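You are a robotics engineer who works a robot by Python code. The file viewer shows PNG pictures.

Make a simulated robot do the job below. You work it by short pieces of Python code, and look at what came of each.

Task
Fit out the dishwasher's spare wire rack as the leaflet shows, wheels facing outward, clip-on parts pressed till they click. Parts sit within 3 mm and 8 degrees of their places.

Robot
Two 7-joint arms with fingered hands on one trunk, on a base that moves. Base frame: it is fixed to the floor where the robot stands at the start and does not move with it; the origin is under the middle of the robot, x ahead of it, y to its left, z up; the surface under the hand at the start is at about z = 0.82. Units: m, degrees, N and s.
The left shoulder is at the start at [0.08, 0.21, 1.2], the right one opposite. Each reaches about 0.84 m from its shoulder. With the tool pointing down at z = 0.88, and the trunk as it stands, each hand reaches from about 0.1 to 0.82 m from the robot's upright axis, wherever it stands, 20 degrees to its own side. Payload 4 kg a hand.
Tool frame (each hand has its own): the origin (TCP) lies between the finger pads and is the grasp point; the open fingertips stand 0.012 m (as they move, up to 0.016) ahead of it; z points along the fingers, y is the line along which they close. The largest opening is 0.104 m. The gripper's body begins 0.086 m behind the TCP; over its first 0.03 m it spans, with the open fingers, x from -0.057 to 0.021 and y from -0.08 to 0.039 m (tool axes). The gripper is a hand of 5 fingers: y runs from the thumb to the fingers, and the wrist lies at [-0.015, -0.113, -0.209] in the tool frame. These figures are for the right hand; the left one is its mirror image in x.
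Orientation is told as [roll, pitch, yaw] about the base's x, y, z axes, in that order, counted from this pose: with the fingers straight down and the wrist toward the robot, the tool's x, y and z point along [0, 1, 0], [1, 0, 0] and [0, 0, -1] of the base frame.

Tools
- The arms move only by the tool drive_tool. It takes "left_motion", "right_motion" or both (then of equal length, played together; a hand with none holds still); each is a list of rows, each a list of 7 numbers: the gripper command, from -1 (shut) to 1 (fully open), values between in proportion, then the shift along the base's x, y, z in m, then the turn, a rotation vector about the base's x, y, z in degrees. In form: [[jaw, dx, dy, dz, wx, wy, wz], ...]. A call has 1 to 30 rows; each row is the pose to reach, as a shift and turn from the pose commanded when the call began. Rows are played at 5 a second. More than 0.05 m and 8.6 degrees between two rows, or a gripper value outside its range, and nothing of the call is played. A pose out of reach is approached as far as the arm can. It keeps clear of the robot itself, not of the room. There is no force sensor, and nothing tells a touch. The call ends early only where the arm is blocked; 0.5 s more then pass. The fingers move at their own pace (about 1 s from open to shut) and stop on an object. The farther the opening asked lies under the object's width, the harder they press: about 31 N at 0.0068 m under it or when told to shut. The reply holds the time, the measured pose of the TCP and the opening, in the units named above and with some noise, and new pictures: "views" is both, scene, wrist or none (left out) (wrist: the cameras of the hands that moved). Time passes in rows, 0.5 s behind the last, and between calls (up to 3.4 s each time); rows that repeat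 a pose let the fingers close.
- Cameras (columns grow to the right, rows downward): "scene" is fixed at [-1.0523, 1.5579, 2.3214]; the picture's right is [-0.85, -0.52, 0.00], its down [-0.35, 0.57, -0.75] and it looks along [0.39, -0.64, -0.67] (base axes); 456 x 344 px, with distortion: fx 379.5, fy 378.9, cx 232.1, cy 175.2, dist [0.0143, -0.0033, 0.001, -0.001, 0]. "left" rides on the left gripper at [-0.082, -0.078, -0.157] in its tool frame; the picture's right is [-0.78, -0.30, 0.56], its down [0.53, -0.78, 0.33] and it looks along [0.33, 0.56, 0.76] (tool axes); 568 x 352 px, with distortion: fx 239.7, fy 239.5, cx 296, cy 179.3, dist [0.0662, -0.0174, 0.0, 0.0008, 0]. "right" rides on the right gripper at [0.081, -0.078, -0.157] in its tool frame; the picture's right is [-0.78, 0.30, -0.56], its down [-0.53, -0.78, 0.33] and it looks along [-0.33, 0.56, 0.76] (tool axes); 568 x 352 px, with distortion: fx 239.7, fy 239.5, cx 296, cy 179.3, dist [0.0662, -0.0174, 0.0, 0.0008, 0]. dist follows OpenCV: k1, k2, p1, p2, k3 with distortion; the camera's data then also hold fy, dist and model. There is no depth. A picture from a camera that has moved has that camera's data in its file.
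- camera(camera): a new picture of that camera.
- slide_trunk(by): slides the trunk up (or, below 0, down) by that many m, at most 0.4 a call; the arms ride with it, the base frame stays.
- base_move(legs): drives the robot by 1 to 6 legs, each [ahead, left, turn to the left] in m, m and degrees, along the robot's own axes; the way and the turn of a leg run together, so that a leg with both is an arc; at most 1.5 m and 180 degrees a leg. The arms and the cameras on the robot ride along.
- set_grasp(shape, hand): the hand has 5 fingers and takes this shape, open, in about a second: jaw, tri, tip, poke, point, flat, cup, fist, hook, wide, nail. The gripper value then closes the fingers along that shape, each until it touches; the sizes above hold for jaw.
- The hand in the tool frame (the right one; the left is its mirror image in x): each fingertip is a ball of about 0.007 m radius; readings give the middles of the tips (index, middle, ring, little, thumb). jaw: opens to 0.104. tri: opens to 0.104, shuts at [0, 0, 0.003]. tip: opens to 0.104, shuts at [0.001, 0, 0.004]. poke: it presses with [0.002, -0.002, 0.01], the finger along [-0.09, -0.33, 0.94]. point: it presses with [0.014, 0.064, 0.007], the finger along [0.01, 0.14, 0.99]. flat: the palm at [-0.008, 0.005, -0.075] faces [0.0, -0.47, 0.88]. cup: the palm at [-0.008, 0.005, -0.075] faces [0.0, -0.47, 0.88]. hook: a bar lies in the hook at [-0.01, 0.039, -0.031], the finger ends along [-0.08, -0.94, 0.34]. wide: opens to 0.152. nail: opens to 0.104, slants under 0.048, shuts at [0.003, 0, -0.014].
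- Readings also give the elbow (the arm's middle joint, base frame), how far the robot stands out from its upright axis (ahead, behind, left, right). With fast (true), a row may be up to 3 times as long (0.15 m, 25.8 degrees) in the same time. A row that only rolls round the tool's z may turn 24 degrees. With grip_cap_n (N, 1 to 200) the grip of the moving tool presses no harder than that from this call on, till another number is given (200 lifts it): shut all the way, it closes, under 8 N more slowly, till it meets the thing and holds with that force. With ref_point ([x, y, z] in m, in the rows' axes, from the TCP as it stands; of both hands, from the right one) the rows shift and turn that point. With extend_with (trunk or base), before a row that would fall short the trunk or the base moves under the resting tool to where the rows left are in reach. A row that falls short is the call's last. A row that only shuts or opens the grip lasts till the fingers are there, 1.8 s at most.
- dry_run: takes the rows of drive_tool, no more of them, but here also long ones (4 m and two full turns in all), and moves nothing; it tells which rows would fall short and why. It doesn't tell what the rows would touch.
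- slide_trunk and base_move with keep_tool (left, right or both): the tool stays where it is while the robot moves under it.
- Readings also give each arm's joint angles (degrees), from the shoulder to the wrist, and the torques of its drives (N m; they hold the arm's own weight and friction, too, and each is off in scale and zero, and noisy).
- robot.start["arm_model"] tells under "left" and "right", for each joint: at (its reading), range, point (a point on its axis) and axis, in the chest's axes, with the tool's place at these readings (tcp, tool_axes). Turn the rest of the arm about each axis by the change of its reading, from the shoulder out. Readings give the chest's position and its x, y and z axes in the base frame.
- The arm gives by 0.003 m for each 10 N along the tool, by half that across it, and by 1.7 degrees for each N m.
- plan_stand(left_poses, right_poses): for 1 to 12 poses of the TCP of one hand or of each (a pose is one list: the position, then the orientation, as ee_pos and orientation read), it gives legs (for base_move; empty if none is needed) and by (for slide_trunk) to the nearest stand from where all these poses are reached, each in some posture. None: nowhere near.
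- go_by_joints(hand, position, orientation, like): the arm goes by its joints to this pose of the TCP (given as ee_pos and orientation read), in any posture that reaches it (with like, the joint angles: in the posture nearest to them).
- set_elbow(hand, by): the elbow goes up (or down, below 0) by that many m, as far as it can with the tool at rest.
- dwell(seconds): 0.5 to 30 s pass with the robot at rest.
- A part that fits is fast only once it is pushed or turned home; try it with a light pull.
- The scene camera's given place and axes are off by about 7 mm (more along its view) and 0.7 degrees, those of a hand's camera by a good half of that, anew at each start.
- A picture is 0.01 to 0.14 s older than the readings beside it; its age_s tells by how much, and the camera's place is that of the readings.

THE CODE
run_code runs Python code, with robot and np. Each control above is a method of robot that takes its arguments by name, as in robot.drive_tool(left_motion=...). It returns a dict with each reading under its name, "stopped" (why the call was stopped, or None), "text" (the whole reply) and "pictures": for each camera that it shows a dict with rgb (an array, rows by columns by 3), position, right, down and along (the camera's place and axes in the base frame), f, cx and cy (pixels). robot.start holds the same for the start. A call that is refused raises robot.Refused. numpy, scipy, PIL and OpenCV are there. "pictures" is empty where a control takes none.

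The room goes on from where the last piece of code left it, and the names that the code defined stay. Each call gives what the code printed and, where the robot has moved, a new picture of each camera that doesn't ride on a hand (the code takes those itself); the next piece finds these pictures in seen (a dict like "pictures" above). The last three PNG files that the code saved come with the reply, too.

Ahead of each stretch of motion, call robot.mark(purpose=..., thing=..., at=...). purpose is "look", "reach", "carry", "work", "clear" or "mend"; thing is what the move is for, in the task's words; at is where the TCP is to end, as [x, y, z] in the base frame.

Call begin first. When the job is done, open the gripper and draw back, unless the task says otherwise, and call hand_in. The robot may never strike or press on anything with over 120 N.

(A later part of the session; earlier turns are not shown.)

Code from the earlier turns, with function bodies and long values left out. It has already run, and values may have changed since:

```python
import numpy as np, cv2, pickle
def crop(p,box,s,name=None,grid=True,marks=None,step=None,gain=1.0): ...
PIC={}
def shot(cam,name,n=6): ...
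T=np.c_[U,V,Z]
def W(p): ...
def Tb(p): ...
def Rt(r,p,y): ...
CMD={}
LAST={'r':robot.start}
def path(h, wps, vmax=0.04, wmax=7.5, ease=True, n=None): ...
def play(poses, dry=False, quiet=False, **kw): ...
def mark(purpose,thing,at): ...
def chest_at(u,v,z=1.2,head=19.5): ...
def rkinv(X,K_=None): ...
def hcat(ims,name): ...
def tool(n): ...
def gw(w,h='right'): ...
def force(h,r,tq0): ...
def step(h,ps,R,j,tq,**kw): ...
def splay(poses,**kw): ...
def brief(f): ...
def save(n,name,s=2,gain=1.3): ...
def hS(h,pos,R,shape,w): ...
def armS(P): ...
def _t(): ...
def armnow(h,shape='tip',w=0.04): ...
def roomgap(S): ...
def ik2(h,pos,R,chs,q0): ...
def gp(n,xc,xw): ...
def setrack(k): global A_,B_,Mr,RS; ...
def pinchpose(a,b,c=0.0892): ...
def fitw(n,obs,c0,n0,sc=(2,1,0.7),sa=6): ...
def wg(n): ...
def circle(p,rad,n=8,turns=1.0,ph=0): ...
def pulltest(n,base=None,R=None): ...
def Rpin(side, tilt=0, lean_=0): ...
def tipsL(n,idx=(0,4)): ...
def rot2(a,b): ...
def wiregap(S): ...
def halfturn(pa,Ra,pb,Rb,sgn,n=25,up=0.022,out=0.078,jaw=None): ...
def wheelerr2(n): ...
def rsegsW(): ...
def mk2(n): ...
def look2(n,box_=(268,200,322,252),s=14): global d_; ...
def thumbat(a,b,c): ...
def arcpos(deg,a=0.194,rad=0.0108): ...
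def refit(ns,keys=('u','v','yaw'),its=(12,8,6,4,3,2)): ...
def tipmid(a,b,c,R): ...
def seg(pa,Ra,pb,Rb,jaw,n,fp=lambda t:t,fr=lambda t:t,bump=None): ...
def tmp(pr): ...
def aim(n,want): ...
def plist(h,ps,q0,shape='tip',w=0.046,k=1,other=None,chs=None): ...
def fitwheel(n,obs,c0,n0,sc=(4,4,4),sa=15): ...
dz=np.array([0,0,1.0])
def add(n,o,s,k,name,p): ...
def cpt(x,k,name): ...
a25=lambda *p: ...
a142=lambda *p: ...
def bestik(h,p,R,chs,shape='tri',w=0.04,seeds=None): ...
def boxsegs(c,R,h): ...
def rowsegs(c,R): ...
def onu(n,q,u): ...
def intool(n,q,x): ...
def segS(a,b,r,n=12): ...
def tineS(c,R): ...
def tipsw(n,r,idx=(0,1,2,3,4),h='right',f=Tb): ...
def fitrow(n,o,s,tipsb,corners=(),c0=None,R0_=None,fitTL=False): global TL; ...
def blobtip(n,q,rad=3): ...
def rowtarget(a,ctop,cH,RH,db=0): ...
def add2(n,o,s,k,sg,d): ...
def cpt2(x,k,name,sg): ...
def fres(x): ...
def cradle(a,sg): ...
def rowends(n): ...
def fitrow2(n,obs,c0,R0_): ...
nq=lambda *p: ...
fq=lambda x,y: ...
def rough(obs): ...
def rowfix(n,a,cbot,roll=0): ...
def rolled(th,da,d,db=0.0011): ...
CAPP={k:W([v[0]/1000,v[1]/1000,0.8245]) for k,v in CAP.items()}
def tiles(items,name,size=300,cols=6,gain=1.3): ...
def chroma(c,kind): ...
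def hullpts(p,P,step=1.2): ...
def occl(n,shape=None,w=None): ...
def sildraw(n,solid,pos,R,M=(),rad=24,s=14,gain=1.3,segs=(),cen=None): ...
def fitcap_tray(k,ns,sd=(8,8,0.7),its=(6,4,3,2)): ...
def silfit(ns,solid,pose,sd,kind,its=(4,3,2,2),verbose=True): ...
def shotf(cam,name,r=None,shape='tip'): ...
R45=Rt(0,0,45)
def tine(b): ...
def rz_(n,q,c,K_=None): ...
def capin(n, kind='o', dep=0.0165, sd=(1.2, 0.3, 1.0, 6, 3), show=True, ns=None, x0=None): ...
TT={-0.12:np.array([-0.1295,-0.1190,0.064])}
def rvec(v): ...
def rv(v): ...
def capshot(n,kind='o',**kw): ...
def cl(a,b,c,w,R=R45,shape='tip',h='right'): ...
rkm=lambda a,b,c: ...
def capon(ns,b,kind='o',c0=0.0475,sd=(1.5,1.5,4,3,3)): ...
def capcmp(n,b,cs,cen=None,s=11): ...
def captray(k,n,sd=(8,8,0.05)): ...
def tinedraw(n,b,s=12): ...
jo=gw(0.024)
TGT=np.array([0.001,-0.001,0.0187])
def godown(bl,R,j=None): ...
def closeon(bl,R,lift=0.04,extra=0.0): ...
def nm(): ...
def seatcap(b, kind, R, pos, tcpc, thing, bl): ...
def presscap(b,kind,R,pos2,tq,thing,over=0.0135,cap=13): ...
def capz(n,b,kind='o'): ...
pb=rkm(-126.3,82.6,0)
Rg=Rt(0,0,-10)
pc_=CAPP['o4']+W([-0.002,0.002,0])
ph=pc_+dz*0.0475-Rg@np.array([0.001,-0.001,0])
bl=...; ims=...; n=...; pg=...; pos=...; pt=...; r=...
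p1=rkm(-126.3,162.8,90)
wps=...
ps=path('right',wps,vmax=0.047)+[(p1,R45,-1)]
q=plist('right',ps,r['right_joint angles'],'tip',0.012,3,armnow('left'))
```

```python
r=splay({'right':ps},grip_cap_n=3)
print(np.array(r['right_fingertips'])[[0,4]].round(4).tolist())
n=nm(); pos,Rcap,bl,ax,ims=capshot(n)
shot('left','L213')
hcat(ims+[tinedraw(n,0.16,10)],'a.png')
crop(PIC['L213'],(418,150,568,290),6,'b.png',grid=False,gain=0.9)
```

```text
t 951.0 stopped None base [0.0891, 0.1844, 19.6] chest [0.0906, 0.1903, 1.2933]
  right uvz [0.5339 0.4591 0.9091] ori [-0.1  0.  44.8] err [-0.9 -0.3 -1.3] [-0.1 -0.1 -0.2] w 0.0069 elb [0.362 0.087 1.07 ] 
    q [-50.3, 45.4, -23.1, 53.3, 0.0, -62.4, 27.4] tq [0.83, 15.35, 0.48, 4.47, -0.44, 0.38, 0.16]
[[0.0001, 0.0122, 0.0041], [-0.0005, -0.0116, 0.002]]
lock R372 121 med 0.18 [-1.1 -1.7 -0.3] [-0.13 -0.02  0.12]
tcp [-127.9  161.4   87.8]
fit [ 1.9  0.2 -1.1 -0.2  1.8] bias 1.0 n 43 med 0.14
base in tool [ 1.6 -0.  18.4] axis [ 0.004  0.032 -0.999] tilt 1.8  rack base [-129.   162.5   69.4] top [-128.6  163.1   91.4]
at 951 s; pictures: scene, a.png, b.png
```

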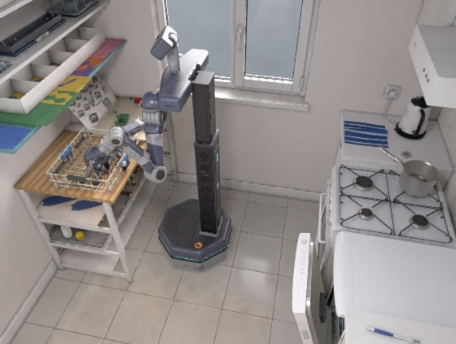

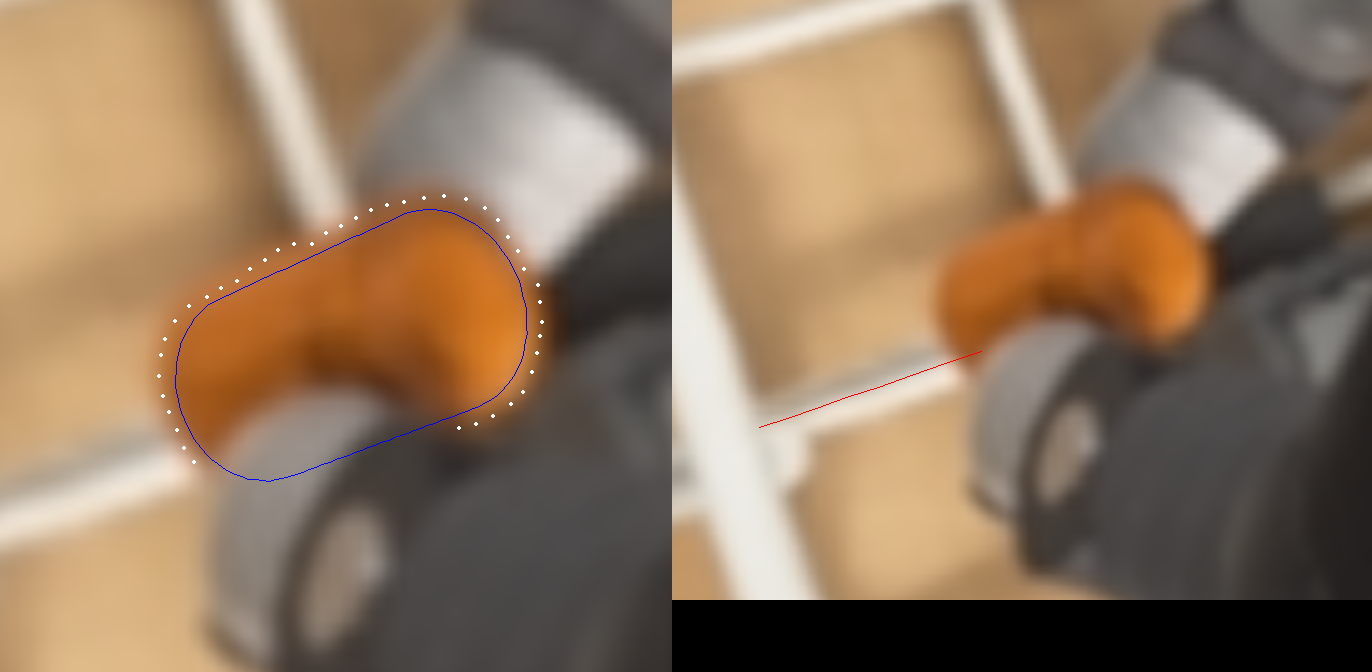

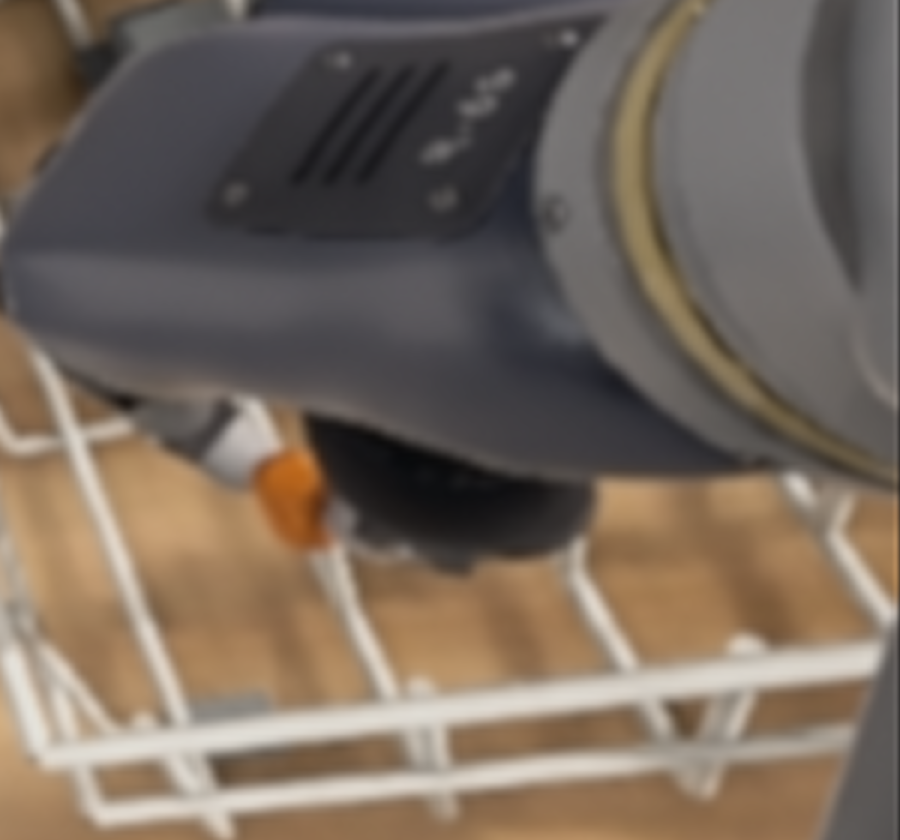

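```python
TT[0.16]=np.array([-0.1288,0.1597,0.064])
def presscap(b,kind,R,pos2,tq,thing,over=0.0115,cap=10):
    p=CMD['right'][0]; d=TT[b]-rkinv(pos2); p=p+rv([d[0]*0.5,d[1]*0.5,0])
    ds=rkinv(pos2)[2]-(TT[b][2]-0.0160); ps_=p-dz*ds
    mark('work',thing,ps_)
    r=step('right',[p-dz*ds*0.5,ps_+dz*0.001,ps_-dz*0.001,ps_-dz*over*0.6,ps_-dz*over],R,-1,tq,grip_cap_n=cap)
    ft=np.array(r['right_fingertips']); print(ft[[0,4]].round(4).tolist())
    c_,ims=capz(nm(),b,kind)
    return ps_,r,ims
def pullcap(b,kind,R,tq,fmax=-2.5,nmax=5):
    p=CMD['right'][0]; F=force('right',LAST['r'],tq)[2]
    up=max(0.003,F/1.5*0.001+0.001); ims=[]
    r=step('right',[p+dz*up*0.6,p+dz*up],R,-1,tq,grip_cap_n=3); p=p+dz*up
    F=force('right',r,tq)[2]; k=0
    while F>fmax and k<nmax:
        s=np.clip((F-fmax+0.7)/1.4*0.001,0.0012,0.003); p=p+dz*s; k+=1
        r=step('right',[p],R,-1,tq); F=force('right',r,tq)[2]
    c_,ims=capz(nm(),b,kind)
    return c_,F,r,ims
ok,p,tq,pos2,ims=seatcap(0.16,'o',R45,pos,0,'orange cap',bl)
if ok:
    ps_,r,ims=presscap(0.16,'o',R45,pos2,tq,'orange cap')
    ft=np.array(r['right_fingertips'])
    if ft[0,1]-ft[4,1]>0.018:
        c_,F,r,ims2=pullcap(0.16,'o',R45,tq,nmax=3); ims+=ims2
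hcat(ims,'a.png')
```

```text
corr [ 0.2 -2.8 -5.4]
cmd [-126.1  160.    76.6] act [-125.9  158.9   74.9] F [-0.1 -0.7  0.8] w 0.0067 0.032 None
lock R373 115 med 0.19 [-0.7 -1.4 -0.4] [-0.1  -0.02  0.19]
tcp [-126.7  157.5   74.4]
fit [ 1.5  0.2 -1.7  3.3  1.9] bias 0.78 n 44 med 0.14
base in tool [ 2.8  0.3 18.2] axis [-0.057  0.033 -0.998] tilt 3.6  rack base [-128.3  159.7   56.3] top [-127.   159.3   78.2]
ok True
cmd [-126.3  159.9   56.9] act [-125.1  159.6   61.1] F [ 1.5 -2.4  7.3] w 0.0078 0.032 None
[[0.0008, 0.0098, 0.0046], [0.0, -0.0101, 0.0026]]
R374 tcp [-125.2  157.6   59.6] cap base 50.2 in 13.8 rel 9.4
cmd [-126.3  159.9   62.7] act [-125.7  159.6   62.2] F [ 2.2 -0.4  1.6] w 0.0078 0.032 None
cmd [-126.3  159.9   65.7] act [-127.1  158.2   64.1] F [ 1.9  0.2 -0.8] w 0.0067 0.032 None
cmd [-126.3  159.9   67.4] act [-126.5  159.    65.6] F [ 2.8  0.4 -2.5] w 0.0067 0.032 None
R375 tcp [-126.4  156.6   63.4] cap base 49.4 in 14.6 rel 14.0
at 956 s; pictures: scene, a.png
```

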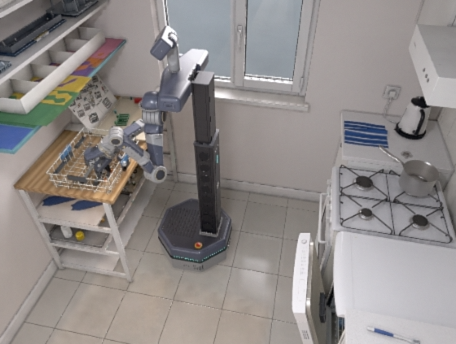

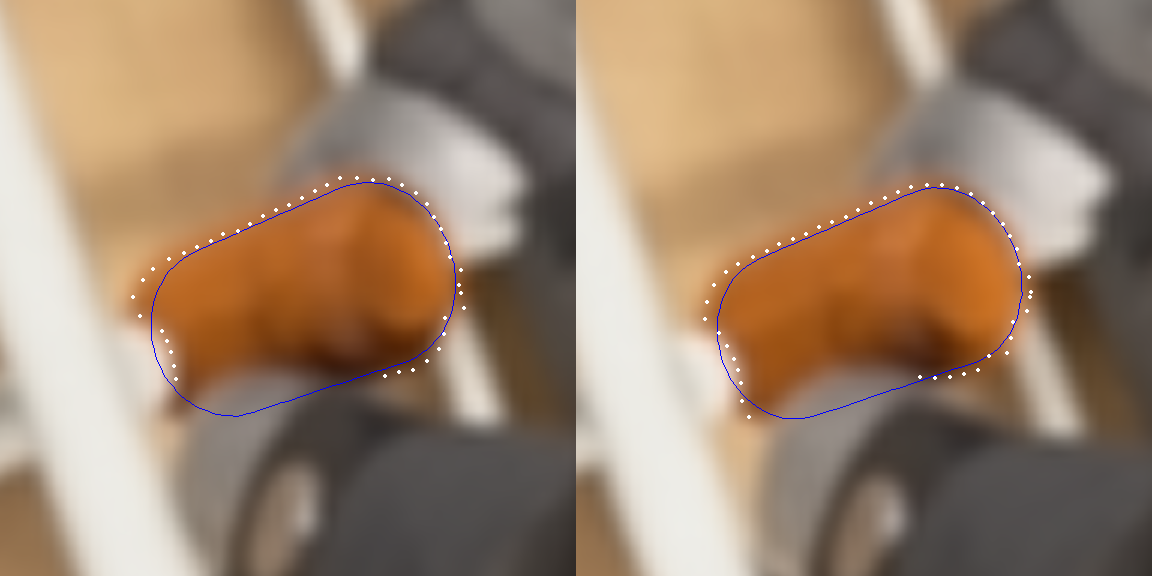

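```python
r=step('right',[CMD['right'][0]+dz*0.0015],R45,-1,tq)
c_,ims=capz(nm(),0.16)
hcat(ims,'a.png')
q0=r['right_joint angles']
for k,ys in [('t1',(0,20,45)),('t2',(-10,-30,-50)),('t3',(-10,-30,10)),('t4',(-20,0,30))]:
    for y in ys:
        print(k,y,end=' '); 
        plist('right',[(CAPP[k]+dz*0.0187,Rt(0,0,y))],[27,31,15,62,13,-60,-36],'tip',0.026,1)
```

```text
cmd [-126.3  159.9   68.9] act [-126.1  158.7   66.2] F [ 1.7 -0.  -3.6] w 0.0065 0.032 None
R376 tcp [-126.7  156.6   64.6] cap base 49.0 in 15.0 rel 15.6
t1 0 0 [-147. -539.   23.] room 0.144 tab 0.012 rackH 0.221 wireH -3.100 rackA 0.229  e 0.002 [ 29.   0.  17.  98.  27. -72. -48.]
t1 20 0 [-147. -539.   23.] room 0.141 tab 0.012 rackH 0.254 wireH -3.100 rackA 0.220  e 0.002 [ 33.   7.  18.  91.  33. -85. -70.]
t1 45 0 [-147. -539.   23.] room 0.119 tab 0.012 rackH 0.275 wireH -3.100 rackA 0.212  e 0.003 [ 38.  17.  15.  80.  33. -99. -92.]
t2 -10 0 [ 133. -563.   23.] room 0.156 tab 0.012 rackH 0.232 wireH 2.300 rackA 0.198  e 0.003 [ 19.  49.  12.  33.   4. -46. -21.]
t2 -30 0 [ 133. -563.   23.] room 0.154 tab 0.012 rackH 0.218 wireH 3.400 rackA 0.182  e 0.006 [ 15.  47.  10.  35. -16. -46.  14.]
t2 -50 0 [ 133. -563.   23.] room 0.150 tab 0.012 rackH 0.217 wireH 7.600 rackA 0.188  e 0.009 [ 13.  50.   2.  30. -29. -52.  48.]
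t3 -10 0 [  94. -762.   23.] room -0.015 tab 0.012 rackH 0.428 wireH 38.800 rackA 0.316  e 26.752 [ 41.  65.  17.   2.  15. -33. -52.]
t3 -30 0 [  94. -762.   23.] room -0.016 tab 0.012 rackH 0.413 wireH 40.300 rackA 0.309  e 15.239 [ 38.  65.   6.   2.   3. -28. -15.]
t3 10 0 [  94. -762.   23.] room -0.037 tab 0.012 rackH 0.454 wireH 39.500 rackA 0.322  e 44.440 [ 43.  66.  21.   2.  19. -40. -76.]
t4 -20 0 [-128. -709.   23.] room -0.011 tab 0.012 rackH 0.366 wireH 4.800 rackA 0.214  e 0.001 [ 41.  24.  23.  72.  17. -67. -47.]
t4 0 0 [-128. -709.   23.] room -0.011 tab 0.012 rackH 0.387 wireH 3.800 rackA 0.235  e 0.002 [ 48.  30.  20.  64.  24. -77. -69.]
t4 30 0 [-128. -709.   23.] room -0.026 tab 0.012 rackH 0.437 wireH 4.700 rackA 0.280  e 0.004 [ 54.  42.  16.  44.  26. -89. -96.]
at 956 s; pictures: scene, a.png
```

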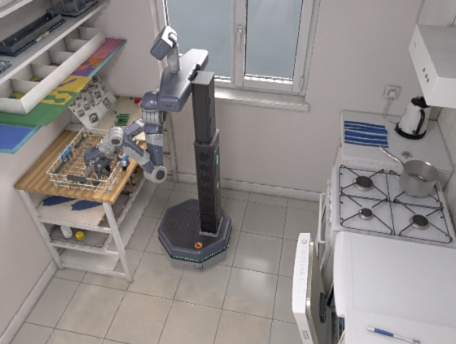

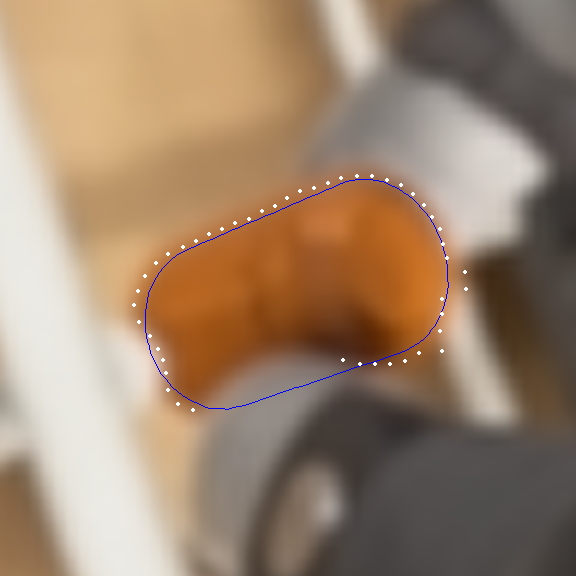

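```python
brief(roomgap); brief(bestik); print(np.round(Rt(-20,0,0)[:,2]@T,2))
def evalp(h,p,R,chs,q0,w=0.026,shape='tip'):
    q,e,P=ik2(h,p,R,chs,np.array(q0,float))
    Sh=hS(h,p,R,shape,w); Sa=armS(P); S=np.r_[Sh,Sa]
    g=roomgap(S); k=min(g,key=g.get)
    return e,g[k],k,q
for k in ('t4','t3'):
  for bv,bu,cz in [(0.15,0.145,1.29),(0.15,0.16,1.2),(0.05,0.16,1.25)]:
    chs=chest_at(bu,bv,cz); out=[]
    for y in range(-75,31,15):
        for ro in (0,-10,-20,-30):
            e,g,kk,q=evalp('right',CAPP[k]+dz*0.0187,Rt(ro,0,y),chs,[35,35,15,55,13,-60,-36])
            if e<0.1: out.append((round(g,3),y,ro,kk,q.round(0).tolist()))
    out.sort(reverse=True)
    print(k,bv,bu,cz)
    for ro in (0,-10,-20,-30):
        for o in [o for o in out if o[2]==ro][:1]: print('   ',o)
```

```text
roomgap : S None None build_sl None 3 build_sl build_tu [] T @ =>P; dict P None None build_sl 1 build_tu [] 0.506 + S None None build_sl 3 build_tu [] - min|self call0 boxgap S (-1, -0.6, 0.9) (0.576, -0.447, 0.927) call3 boxgap S (0.76, -0.6, 1.25) (1.1, 1.5, 1.6) call3 ('wall', 'sill', 'shelf') call3 RET

bestik : build_li =>o; seeds copy to_bool pop_jump SEED h [] get_iter extended for_iter =>s0; ik2 h, p R, chs np array|self s0 float call2 call5 unpack_s =>q, e; =>P; np min|self np minimum|self q RNG h [] None None build_sl 0 build_tu [] - RNG h [] None None build_sl 1 build_tu [] q - call2 call1 =>jm; armS P call1 =>Sa; o append|self e 0.003 > jm unary_ne q round|self 0 call1 tolist|self call0 round e 3 call2 round float rackgap Sa call1 call1 3 call2 round float tablegap Sa 0.85 call2 call1 3 call2 round float min roomgap np r_ Sa hS h, p R, shape w call5 build_tu [] call1 values|self call0 call1 call1 3 call2 build_tu call1 extended jump_bac o sort|self <code object <lambda> at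  make_fun ('key',) call1 o 0 [] =>b; 'jm %.0f' b 1 [] unary_ne % b 2 None binary_s build_tu RET

[ 0.   -0.34 -0.94]
t4 0.15 0.145 1.29
    (np.float64(-0.011), 15, 0, 'sill', [52.0, 36.0, 16.0, 54.0, 27.0, -83.0, -82.0])
    (np.float64(-0.006), 30, -10, 'sill', [53.0, 34.0, 13.0, 56.0, 30.0, -84.0, -99.0])
    (np.float64(0.001), 30, -20, 'sill', [51.0, 27.0, 14.0, 66.0, 33.0, -78.0, -104.0])
    (np.float64(0.01), 30, -30, 'sill', [49.0, 20.0, 15.0, 72.0, 36.0, -70.0, -110.0])
t4 0.15 0.16 1.2
    (np.float64(-0.011), 15, 0, 'sill', [53.0, 38.0, 14.0, 68.0, 28.0, -98.0, -74.0])
    (np.float64(-0.006), 30, -10, 'sill', [54.0, 37.0, 12.0, 70.0, 31.0, -98.0, -91.0])
    (np.float64(0.001), 30, -20, 'sill', [53.0, 30.0, 12.0, 79.0, 32.0, -92.0, -95.0])
    (np.float64(0.01), 30, -30, 'sill', [51.0, 23.0, 14.0, 86.0, 34.0, -85.0, -101.0])
t4 0.05 0.16 1.25
    (np.float64(-0.011), 15, 0, 'sill', [42.0, 20.0, 15.0, 85.0, 30.0, -91.0, -68.0])
    (np.float64(-0.006), 30, -10, 'sill', [43.0, 18.0, 13.0, 86.0, 32.0, -92.0, -85.0])
    (np.float64(0.001), 30, -20, 'sill', [41.0, 11.0, 14.0, 93.0, 33.0, -83.0, -90.0])
    (np.float64(0.01), 30, -30, 'sill', [38.0, 4.0, 15.0, 98.0, 34.0, -72.0, -95.0])
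t3 0.15 0.145 1.29
t3 0.15 0.16 1.2
    (np.float64(0.002), -75, 0, 'wall', [31.0, 74.0, -13.0, 4.0, -19.0, -54.0, 59.0])
    (np.float64(-0.001), 0, -10, 'wall', [40.0, 69.0, 12.0, 13.0, 12.0, -50.0, -56.0])
    (np.float64(0.012), 15, -20, 'wall', [39.0, 64.0, 11.0, 21.0, 18.0, -52.0, -76.0])
    (np.float64(0.022), 15, -30, 'wall', [38.0, 55.0, 6.0, 36.0, 17.0, -48.0, -74.0])
t3 0.05 0.16 1.25
    (np.float64(0.002), -75, 0, 'wall', [21.0, 55.0, -2.0, 28.0, -32.0, -64.0, 64.0])
    (np.float64(0.0), -60, -10, 'wall', [22.0, 57.0, -5.0, 26.0, -30.0, -62.0, 48.0])
    (np.float64(0.012), 15, -20, 'wall', [31.0, 46.0, 6.0, 44.0, 16.0, -53.0, -63.0])
    (np.float64(0.022), 15, -30, 'wall', [29.0, 40.0, 2.0, 51.0, 11.0, -46.0, -61.0])
at 956 s; pictures: none, as the robot has not moved
```

```python
Rg=Rt(0,0,20); pc_=CAPP['t1']; print(Tb(pc_))
ph=pc_+dz*0.0475-Rg@np.array([0.001,-0.001,0])
pb=CMD['right'][0].copy(); pb[2]=rkm(0,0,0)[2]
mark('clear','orange cap',pb+dz*0.105)
r=play({'right':[(pb+dz*0.066,R45,jo),(pb+dz*0.073,R45,jo)]},quiet=True)
wps=[(pb+dz*0.105,R45,jo),(rkm(-126,145,150),Rt(0,0,44),jo),(W([0.54,0.02,0.975]),Rt(0,0,28),gw(0.028)),(W([0.535,-0.17,0.95]),Rt(0,0,21),gw(0.028)),(ph+dz*0.04,Rg,gw(0.028)),(ph,Rg,gw(0.028))]
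ps=path('right',wps,vmax=0.048)
q=plist('right',ps,r['right_joint angles'],'tip',0.026,4,armnow('left'))
mark('reach','teal cap',ph-dz*0.028)
r=splay({'right':ps},grip_cap_n=4)
n=nm(); shotf('right',n); print(n,Tb(tool(n)[0]))
pos,bl,ims=captray('t1',n)
save(n,'b.png',gain=1.2)
hcat(ims,'a.png')
```

```text
[ 0.53428569 -0.24238294  0.8245    ]
0 [-126.  160.   97.] room 0.269 tab 0.086 rackH -0.008 wireH 16.600 rackA 0.121 oth 0.079 e 0.000 [-50.  46. -23.  54.   1. -63.  26.]
4 [-129.    9.  151.] room 0.244 tab 0.141 rackH 0.026 wireH 39.400 rackA 0.118 oth 0.147 e 0.002 [-36.  27. -19.  93.  -2. -84.  17.]
8 [-132. -183.  154.] room 0.243 tab 0.143 rackH 0.028 wireH 38.100 rackA 0.165 oth 0.268 e 0.002 [-20.   6.  -5. 119.   5. -88.  -5.]
12 [-139. -374.  142.] room 0.255 tab 0.131 rackH 0.134 wireH 23.800 rackA 0.216 oth 0.358 e 0.003 [  3.   1.  17. 121.  25. -94. -36.]
16 [-146. -539.   76.] room 0.153 tab 0.065 rackH 0.272 wireH -10.900 rackA 0.204 oth 0.364 e 0.003 [ 24.  11.  29.  97.  30. -94. -67.]
17 [-146. -539.   52.] room 0.148 tab 0.041 rackH 0.263 wireH -17.000 rackA 0.209 oth 0.362 e 0.000 [ 23.  10.  29.  94.  30. -90. -69.]
t 961.8 stopped None base [0.0891, 0.1844, 19.6] chest [0.0912, 0.1886, 1.292]
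  right uvz [ 0.5367 -0.2434  0.8718] ori [ 0.1  0.1 20. ] err [ 1.2 -0.4 -0.2] [ 0.1  0.1 -0. ] w 0.0275 elb [ 0.259 -0.069  0.994] 
    q [26.3, 9.3, 26.0, 94.8, 30.9, -90.5, -68.2] tq [0.54, 7.25, -1.36, 4.01, 0.64, 0.13, 0.21]
R377 [ 0.53617615 -0.24295755  0.87187682]
fit [-0.4  3.4  0. ] bias 0.48 n 48 med 0.13
t1 [ 533.9 -239.   824.5]
in tool [ 4.3 -0.8 47.4]
at 962 s; pictures: scene, b.png, a.png
```

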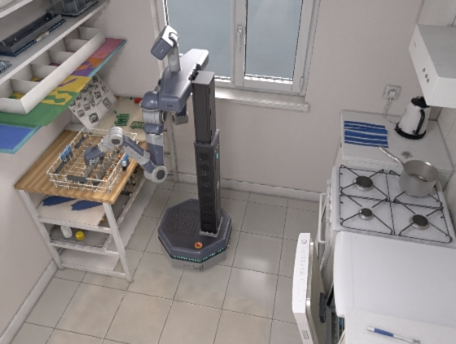

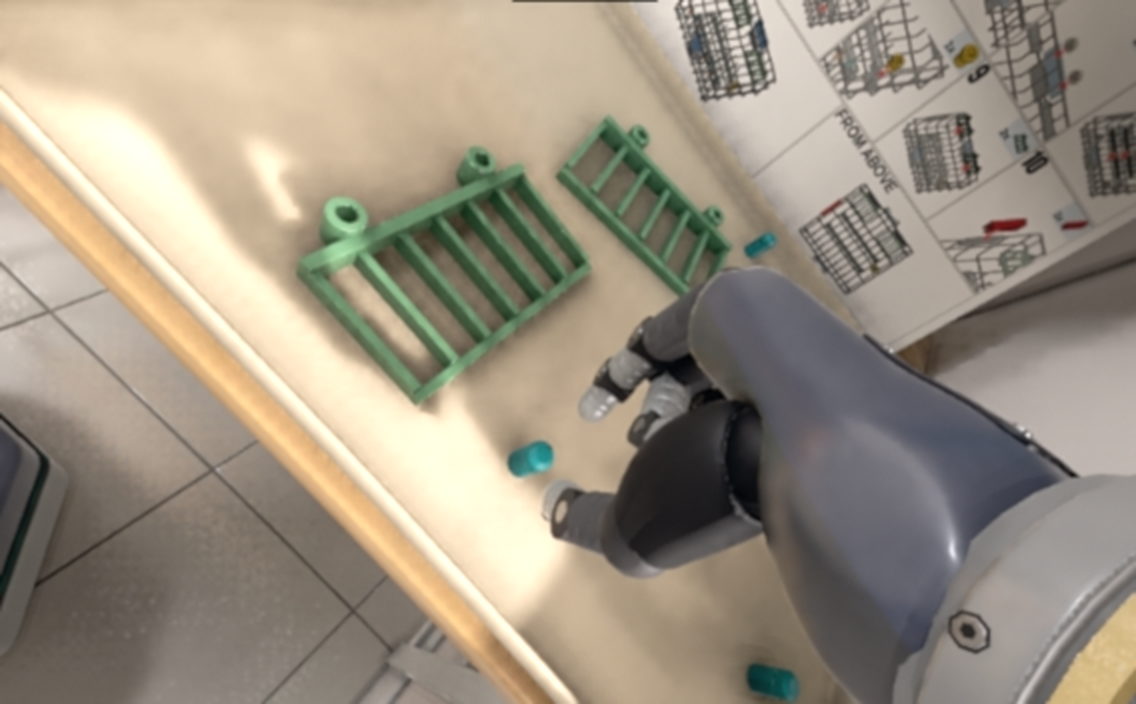

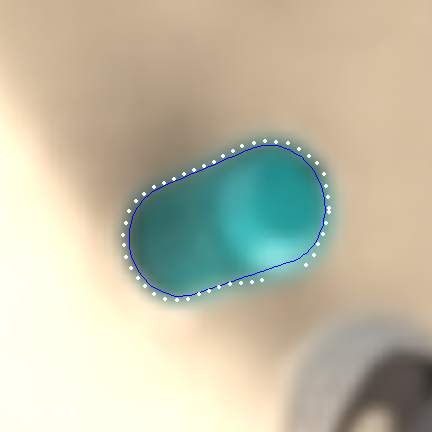

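```python
CAPP['t1']=pos
pg,r=godown(bl,Rg)
n=nm(); shotf('right',n); print(n,Tb(tool(n)[0]))
pos,bl,ims=captray('t1',n)
if np.abs(bl-TGT).max()<0.004:
    pt=tine(0.12); mark('carry','teal cap',pt+dz*0.002)
    pg,r=closeon(bl,Rg)
    n=nm(); shotf('right',n)
    pos,Rcap,bl,ax,ims2=capin(n,'t'); ims+=ims2+[crop(PIC[n],(265,200,310,250),9,grid=True)]
hcat(ims,'a.png')
TT[0.12]=np.array([-0.1288,0.1201,0.094])
p1=rkm(-126.3,122.5,123)
wps=[(pg+dz*0.09+W([0.0,0.03,0]),Rg,-1),(W([0.54,0.0,0.985]),Rt(0,0,28),-1),(W([0.538,0.3,0.99]),Rt(0,0,40),-1),(p1+dz*0.045,R45,-1),(p1+dz*0.012,R45,-1)]
ps=path('right',wps,vmax=0.047)+[(p1,R45,-1)]
q=plist('right',ps,r['right_joint angles'],'tip',0.012,3,armnow('left'))
```

```text
R378 [ 0.53332435 -0.23849295  0.84187457]
fit [-1.7  1.3  0. ] bias 0.45 n 54 med 0.14
t1 [ 532.3 -237.7  824.5]
in tool [ 1.1 -0.7 17.4]
[[0.0011, 0.0103, 0.0044], [0.0008, -0.0137, 0.0032]] 0.0077
fit [ 1.2  0.2 -1.6  0.6  0.7] bias 0.51 n 40 med 0.06
base in tool [ 2.3 -1.7 18.7] axis [-0.01   0.012 -1.   ] tilt 0.8  rack base [-149.7 -536.4   45.9] top [-149.4 -536.5   67.9]
0 [-146. -524.   84.] room 0.169 tab 0.073 rackH 0.262 wireH -5.600 rackA 0.213 oth 0.363 e 0.000 [ 25.   9.  25. 101.  30. -94. -63.]
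3 [-140. -408.  138.] room 0.258 tab 0.127 rackH 0.168 wireH 24.000 rackA 0.221 oth 0.358 e 0.002 [ 13.   3.  14. 119.  27. -96. -42.]
6 [-134. -276.  165.] room 0.236 tab 0.154 rackH 0.058 wireH 49.900 rackA 0.196 oth 0.337 e 0.002 [ -3.   4.  -1. 125.  14. -94. -19.]
9 [-131. -139.  167.] room 0.233 tab 0.157 rackH 0.042 wireH 53.700 rackA 0.152 oth 0.234 e 0.002 [-20.  13. -13. 116.   3. -91.   1.]
12 [-128.   -3.  169.] room 0.230 tab 0.159 rackH 0.044 wireH 57.600 rackA 0.118 oth 0.146 e 0.001 [-35.  28. -18.  96.  -0. -87.  15.]
15 [-126.  123.  158.] room 0.237 tab 0.147 rackH 0.032 wireH 49.800 rackA 0.118 oth 0.074 e 0.002 [-47.  44. -19.  69.   1. -76.  21.]
17 [-126.  123.  123.] room 0.259 tab 0.112 rackH -0.003 wireH 30.800 rackA 0.116 oth 0.105 e 0.000 [-47.  41. -20.  66.   0. -71.  22.]
at 965 s; pictures: scene, a.png
```

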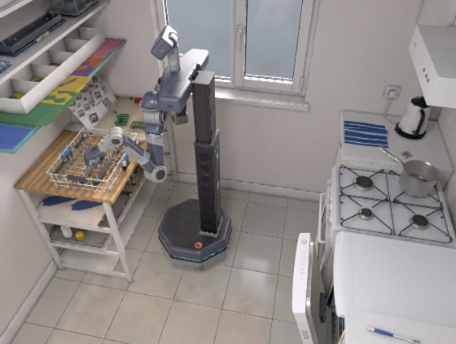

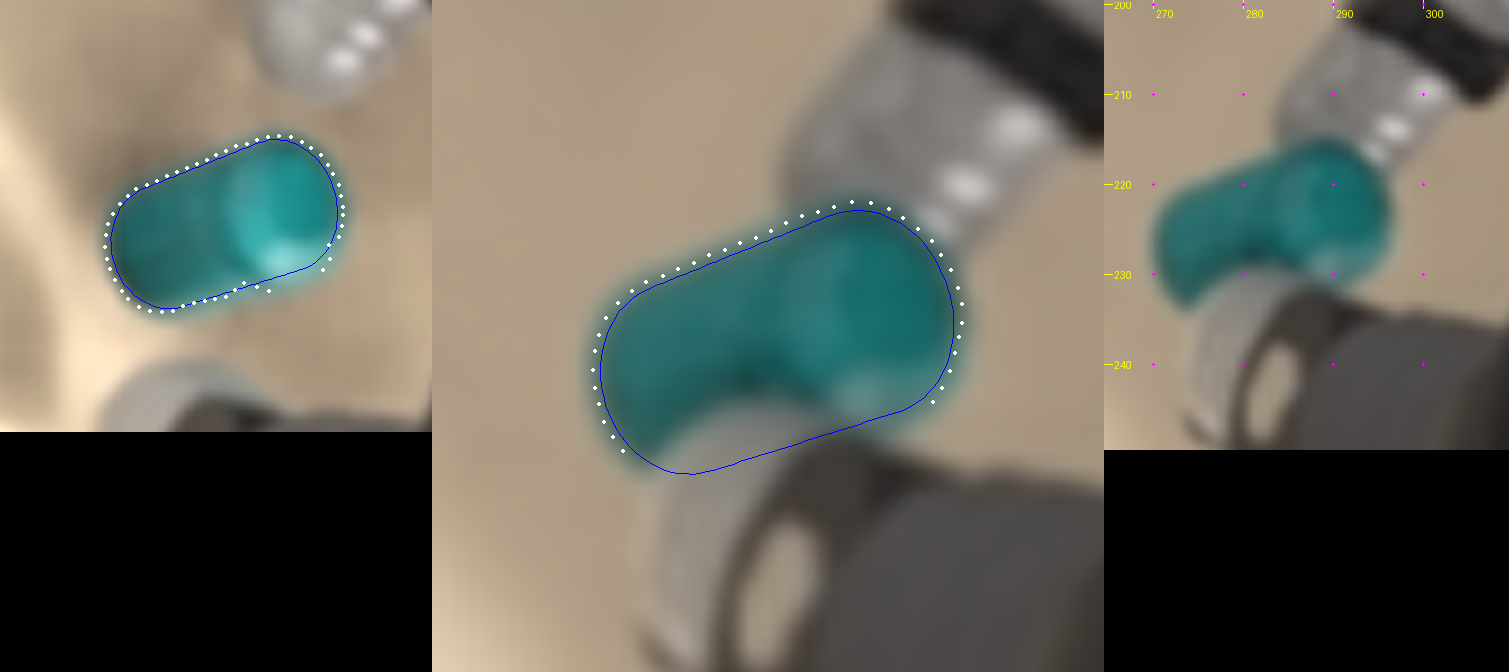

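```python
r=splay({'right':ps},grip_cap_n=3)
print(np.array(r['right_fingertips'])[[0,4]].round(4).tolist())
n=nm(); pos,Rcap,bl,ax,ims=capshot(n,'t')
shot('left','L214')
hcat(ims+[tinedraw(n,0.12,10)],'a.png')
crop(PIC['L214'],(418,150,568,290),6,'b.png',grid=False,gain=0.9)
```

```text
t 969.6 stopped None base [0.0891, 0.1844, 19.6] chest [0.0912, 0.1904, 1.2929]
  right uvz [0.5355 0.4174 0.9427] ori [ 0.   0.1 44.9] err [-0.4 -1.7 -0.7] [-0.1  0.1 -0.1] w 0.0086 elb [0.36  0.062 1.054] 
    q [-44.9, 40.6, -23.2, 68.2, 1.3, -71.5, 23.0] tq [0.69, 14.7, 0.65, 4.04, -0.47, 0.45, 0.21]
[[0.0011, 0.0103, 0.0044], [0.0014, -0.0124, 0.0032]]
lock R380 196 med 0.16 [-1.2 -2.3 -2.2] [-0.1  -0.14  0.09]
tcp [-127.   119.8  121.7]
fit [ 0.5  0.2 -1.2  0.3  0.3] bias 0.98 n 40 med 0.15
base in tool [ 1.9 -1.  19.1] axis [-0.005  0.005 -1.   ] tilt 0.4  rack base [-129.   120.5  102.6] top [-128.8  120.5  124.6]
at 970 s; pictures: scene, a.png, b.png
```

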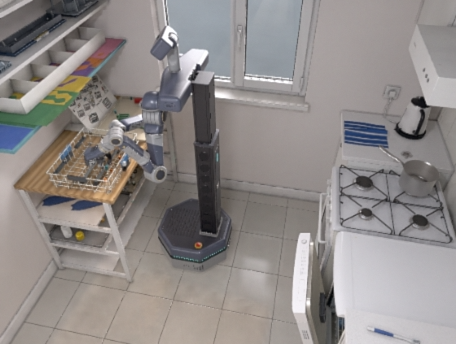

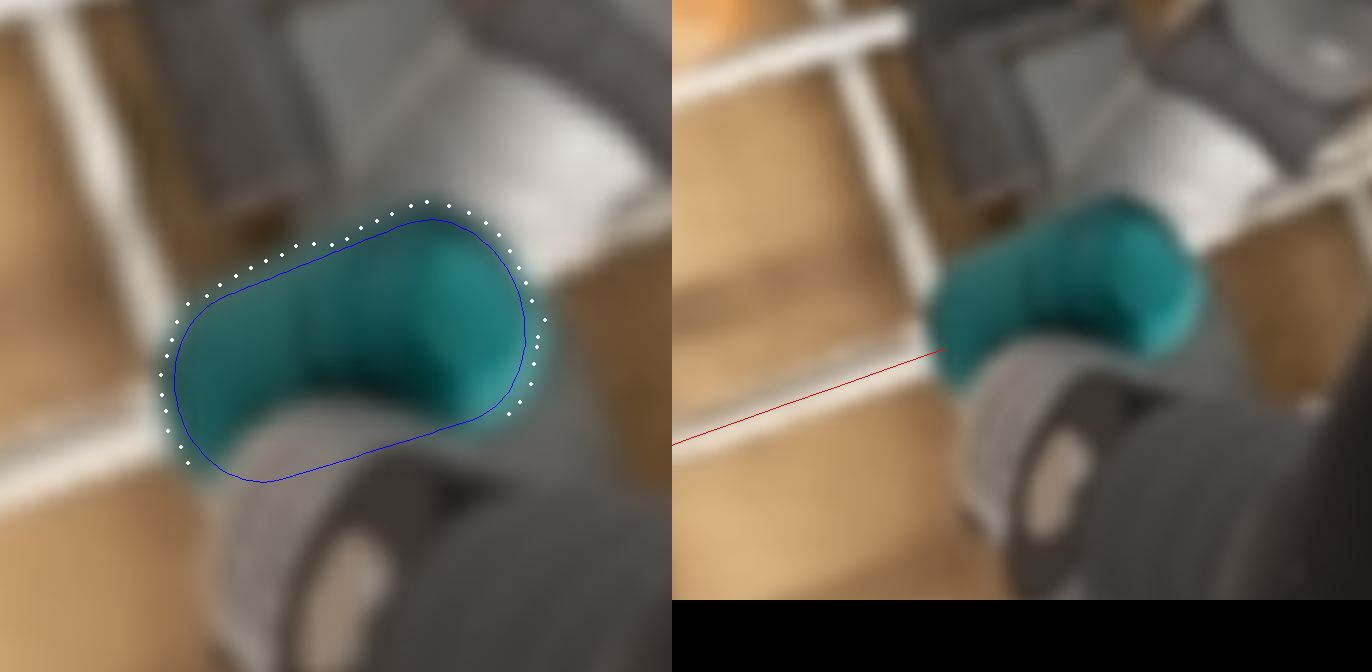

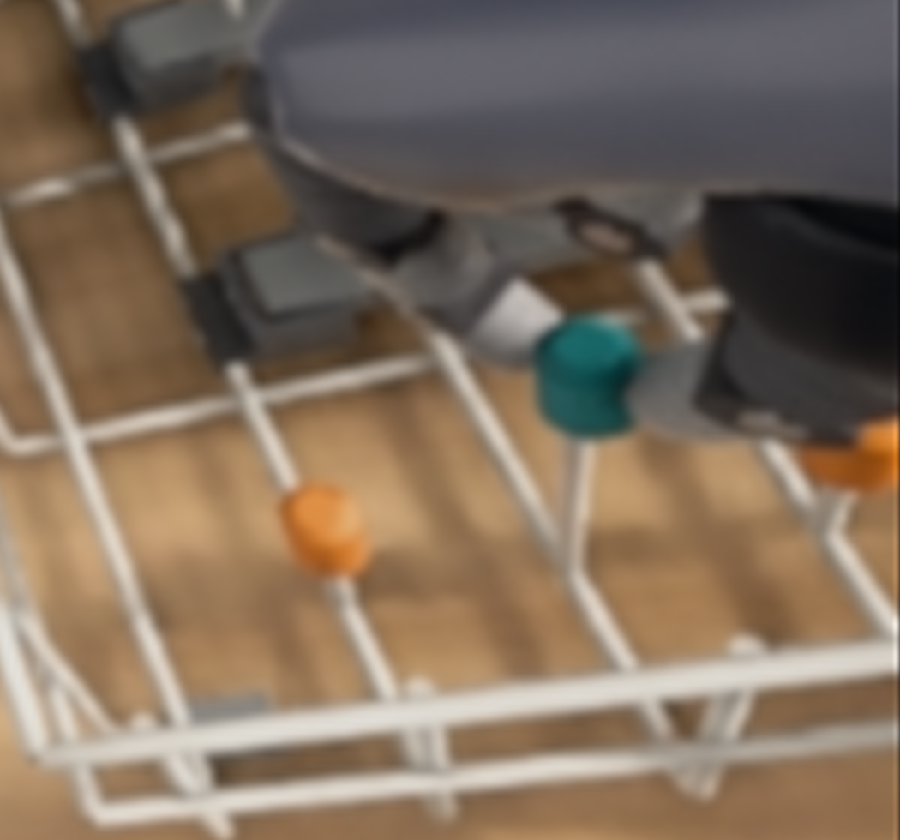

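```python
TT[0.12]=np.array([-0.1288,0.1199,0.094])
ok,p,tq,pos2,ims=seatcap(0.12,'t',R45,pos,0,'teal cap',bl)
if ok:
    ps_,r,ims=presscap(0.12,'t',R45,pos2,tq,'teal cap')
    ft=np.array(r['right_fingertips'])
    if ft[0,1]-ft[4,1]>0.018:
        c_,F,r,ims2=pullcap(0.12,'t',R45,tq,fmax=-3.0,nmax=3); ims+=ims2
hcat(ims,'a.png')
```

```text
corr [ 0.2 -0.6 -8.6]
cmd [-126.1  121.9  106.4] act [-125.2  120.7  106.1] F [0.7 0.6 0.5] w 0.0087 0.032 None
lock R381 190 med 0.18 [-1.  -1.9 -1.5] [-0.07 -0.05  0.16]
tcp [-126.2  118.9  104.6]
fit [ 2.   0.4 -2.6  1.8 -1.5] bias 0.66 n 41 med 0.09
base in tool [ 3.  -0.7 17.8] axis [-0.031 -0.027 -0.999] tilt 2.2  rack base [-128.8  120.5   86.8] top [-128.8  119.7  108.8]
ok True
cmd [-126.1  121.6   86.1] act [-123.1  120.    89.9] F [ 3.  -0.9  6.2] w 0.0069 0.032 None
[[0.0003, 0.0092, 0.0036], [-0.0004, -0.0108, 0.0031]]
R382 tcp [-124.5  118.7   89.3] cap base 78.0 in 16.0 rel 11.3
cmd [-126.1  121.6   91.2] act [-124.8  120.    91. ] F [ 3.  -0.8  2.5] w 0.0059 0.032 None
cmd [-126.1  121.6   94.2] act [-124.   119.7   91.9] F [ 2.5 -1.  -0.5] w 0.0078 0.032 None
cmd [-126.1  121.6   96.5] act [-124.4  120.3   94.7] F [ 3.3  0.3 -3.3] w 0.0082 0.032 None
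R383 tcp [-125.4  118.2   92.4] cap base 78.2 in 15.8 rel 14.2
at 974 s; pictures: scene, a.png
```

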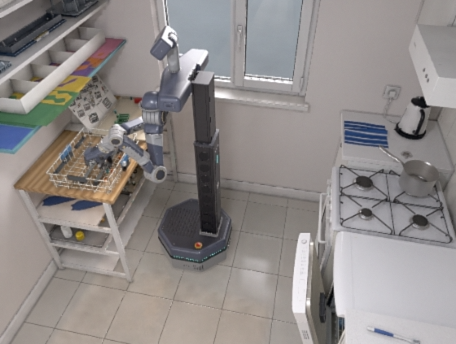

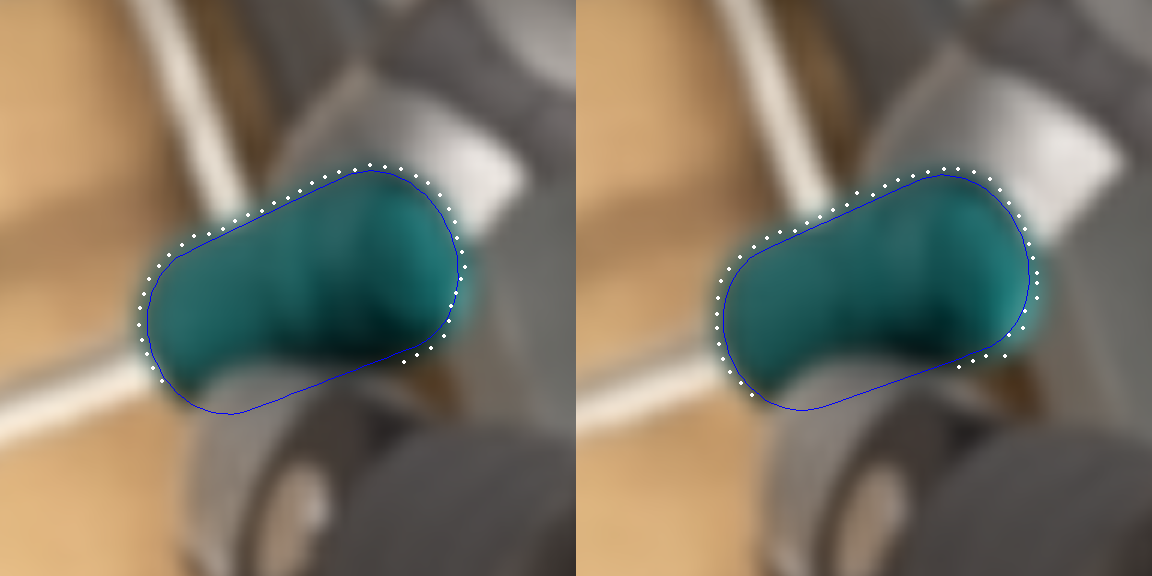

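```python
r=step('right',[CMD['right'][0]+dz*0.0015],R45,-1,tq)
c_,ims=capz(nm(),0.12,'t')
Rg=Rt(0,0,-12); pc_=CAPP['t2']; 
for n_ in ('R341','R369'):
    pos_,_=fitcap_tray('t2',[n_],(8,8,0.05))
pb=CMD['right'][0].copy(); pb[2]=rkm(0,0,0)[2]
ph=pos_+dz*0.0475-Rg@np.array([0.001,-0.001,0])
wps=[(pb+dz*0.125,R45,jo),(rkm(-122,105,155),Rt(0,0,43),jo),(W([0.64,0.05,0.975]),Rt(0,0,15),gw(0.028)),(W([0.775,-0.2,0.945]),Rt(0,0,-8),gw(0.028)),(ph+dz*0.035,Rg,gw(0.028)),(ph,Rg,gw(0.028))]
ps=path('right',wps,vmax=0.048)
q=plist('right',ps,r['right_joint angles'],'tip',0.026,3,armnow('left'))
plist('right',[(ph-dz*0.029,Rg)],q,'tip',0.024,1)
S=hS('right',ph-dz*0.029,Rg,'tip',0.028); P_=S[:,:3]@T
nl=np.array([-(1.10-0.83),0,(1.03-0.879)]); nl/=np.linalg.norm(nl)
print('leaflet gap',((P_-[0.879,0,0.83])@nl-S[:,3]).min())
```

```text
cmd [-126.1  121.6   98. ] act [-125.6  119.9   94.1] F [ 3.7  0.6 -3.6] w 0.0079 0.032 None
R384 tcp [-126.1  118.    93.3] cap base 78.3 in 15.7 rel 15.0
fit [-1.1  1.4  0. ] bias 0.38 n 44 med 0.09
t2 [ 814.2 -257.1  824.5]
fit [-0.8  0.2 -0. ] bias 0.72 n 48 med 0.15
t2 [ 814.4 -258.2  824.5]
0 [-126.  122.  121.] room 0.260 tab 0.110 rackH -0.005 wireH 25.500 rackA 0.113 oth 0.108 e 0.000 [-45.  41. -23.  67.   1. -71.  23.]
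3 [-98.   8. 155.] room 0.220 tab 0.144 rackH 0.029 wireH 64.400 rackA 0.109 oth 0.144 e 0.001 [-34.  31. -19.  89.  -2. -83.  19.]
6 [ -64. -126.  155.] room 0.198 tab 0.144 rackH 0.029 wireH 92.000 rackA 0.120 oth 0.251 e 0.001 [-22.  21. -12. 102.  -2. -86.   9.]
9 [ -28. -259.  153.] room 0.177 tab 0.143 rackH 0.040 wireH 121.000 rackA 0.140 oth 0.358 e 0.001 [ -8.  18.  -3. 105.   3. -86.  -2.]
12 [  33. -382.  139.] room 0.131 tab 0.128 rackH 0.151 wireH 108.500 rackA 0.150 oth 0.365 e 0.001 [  4.  26.   4.  91.   5. -80.  -9.]
15 [  95. -504.  124.] room 0.088 tab 0.113 rackH 0.230 wireH 45.600 rackA 0.169 oth 0.381 e 0.001 [ 14.  39.   7.  68.   3. -71. -13.]
18 [ 133. -564.   52.] room 0.129 tab 0.041 rackH 0.240 wireH -3.300 rackA 0.199 oth 0.394 e 0.002 [ 19.  48.   8.  39.   3. -51. -15.]
0 [ 133. -564.   23.] room 0.156 tab 0.012 rackH 0.231 wireH 2.500 rackA 0.201  e 0.001 [ 19.  48.   8.  33.   4. -45. -16.]
leaflet gap 0.032315845956583183
at 975 s; pictures: scene
```

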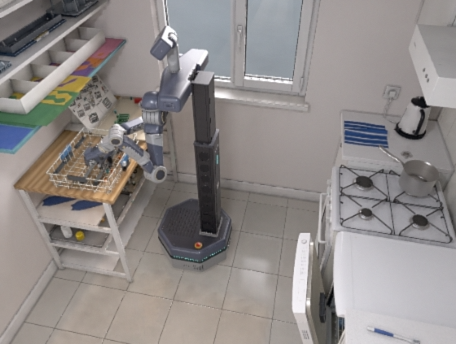

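```python
CAPP['t2']=pos_
mark('clear','teal cap',pb+dz*0.125)
r=play({'right':[(pb+dz*0.095,R45,jo),(pb+dz*0.102,R45,jo)]},quiet=True)
wps=[(p_,R_,jo) for p_,R_,_ in wps]
ps=path('right',wps,vmax=0.048)
mark('reach','teal cap',ph-dz*0.028)
r=splay({'right':ps},grip_cap_n=4)
n=nm(); shotf('right',n); print(n,Tb(tool(n)[0]))
pos,bl,ims=captray('t2',n)
save(n,'b.png',gain=1.2)
hcat(ims,'a.png')
```

```text
t 980.3 stopped None base [0.0891, 0.1844, 19.6] chest [0.092, 0.1888, 1.2924]
  right uvz [ 0.8161 -0.2609  0.8719] ori [ -0.1  -0.1 -11.9] err [ 0.9 -1.5 -0.1] [-0.1 -0.1  0.1] w 0.0247 elb [ 0.427 -0.129  1.073] 
    q [19.2, 47.5, 8.2, 40.4, 3.4, -51.4, -15.9] tq [0.38, 16.4, -1.53, 4.62, 0.03, 0.48, 0.24]
R385 [ 0.81482751 -0.2599814   0.873331  ]
fit [-0.1  1.2  0. ] bias 0.38 n 50 med 0.16
t2 [ 814.3 -257.1  824.5]
in tool [ 2.8 -1.3 48.8]
at 980 s; pictures: scene, b.png, a.png
```

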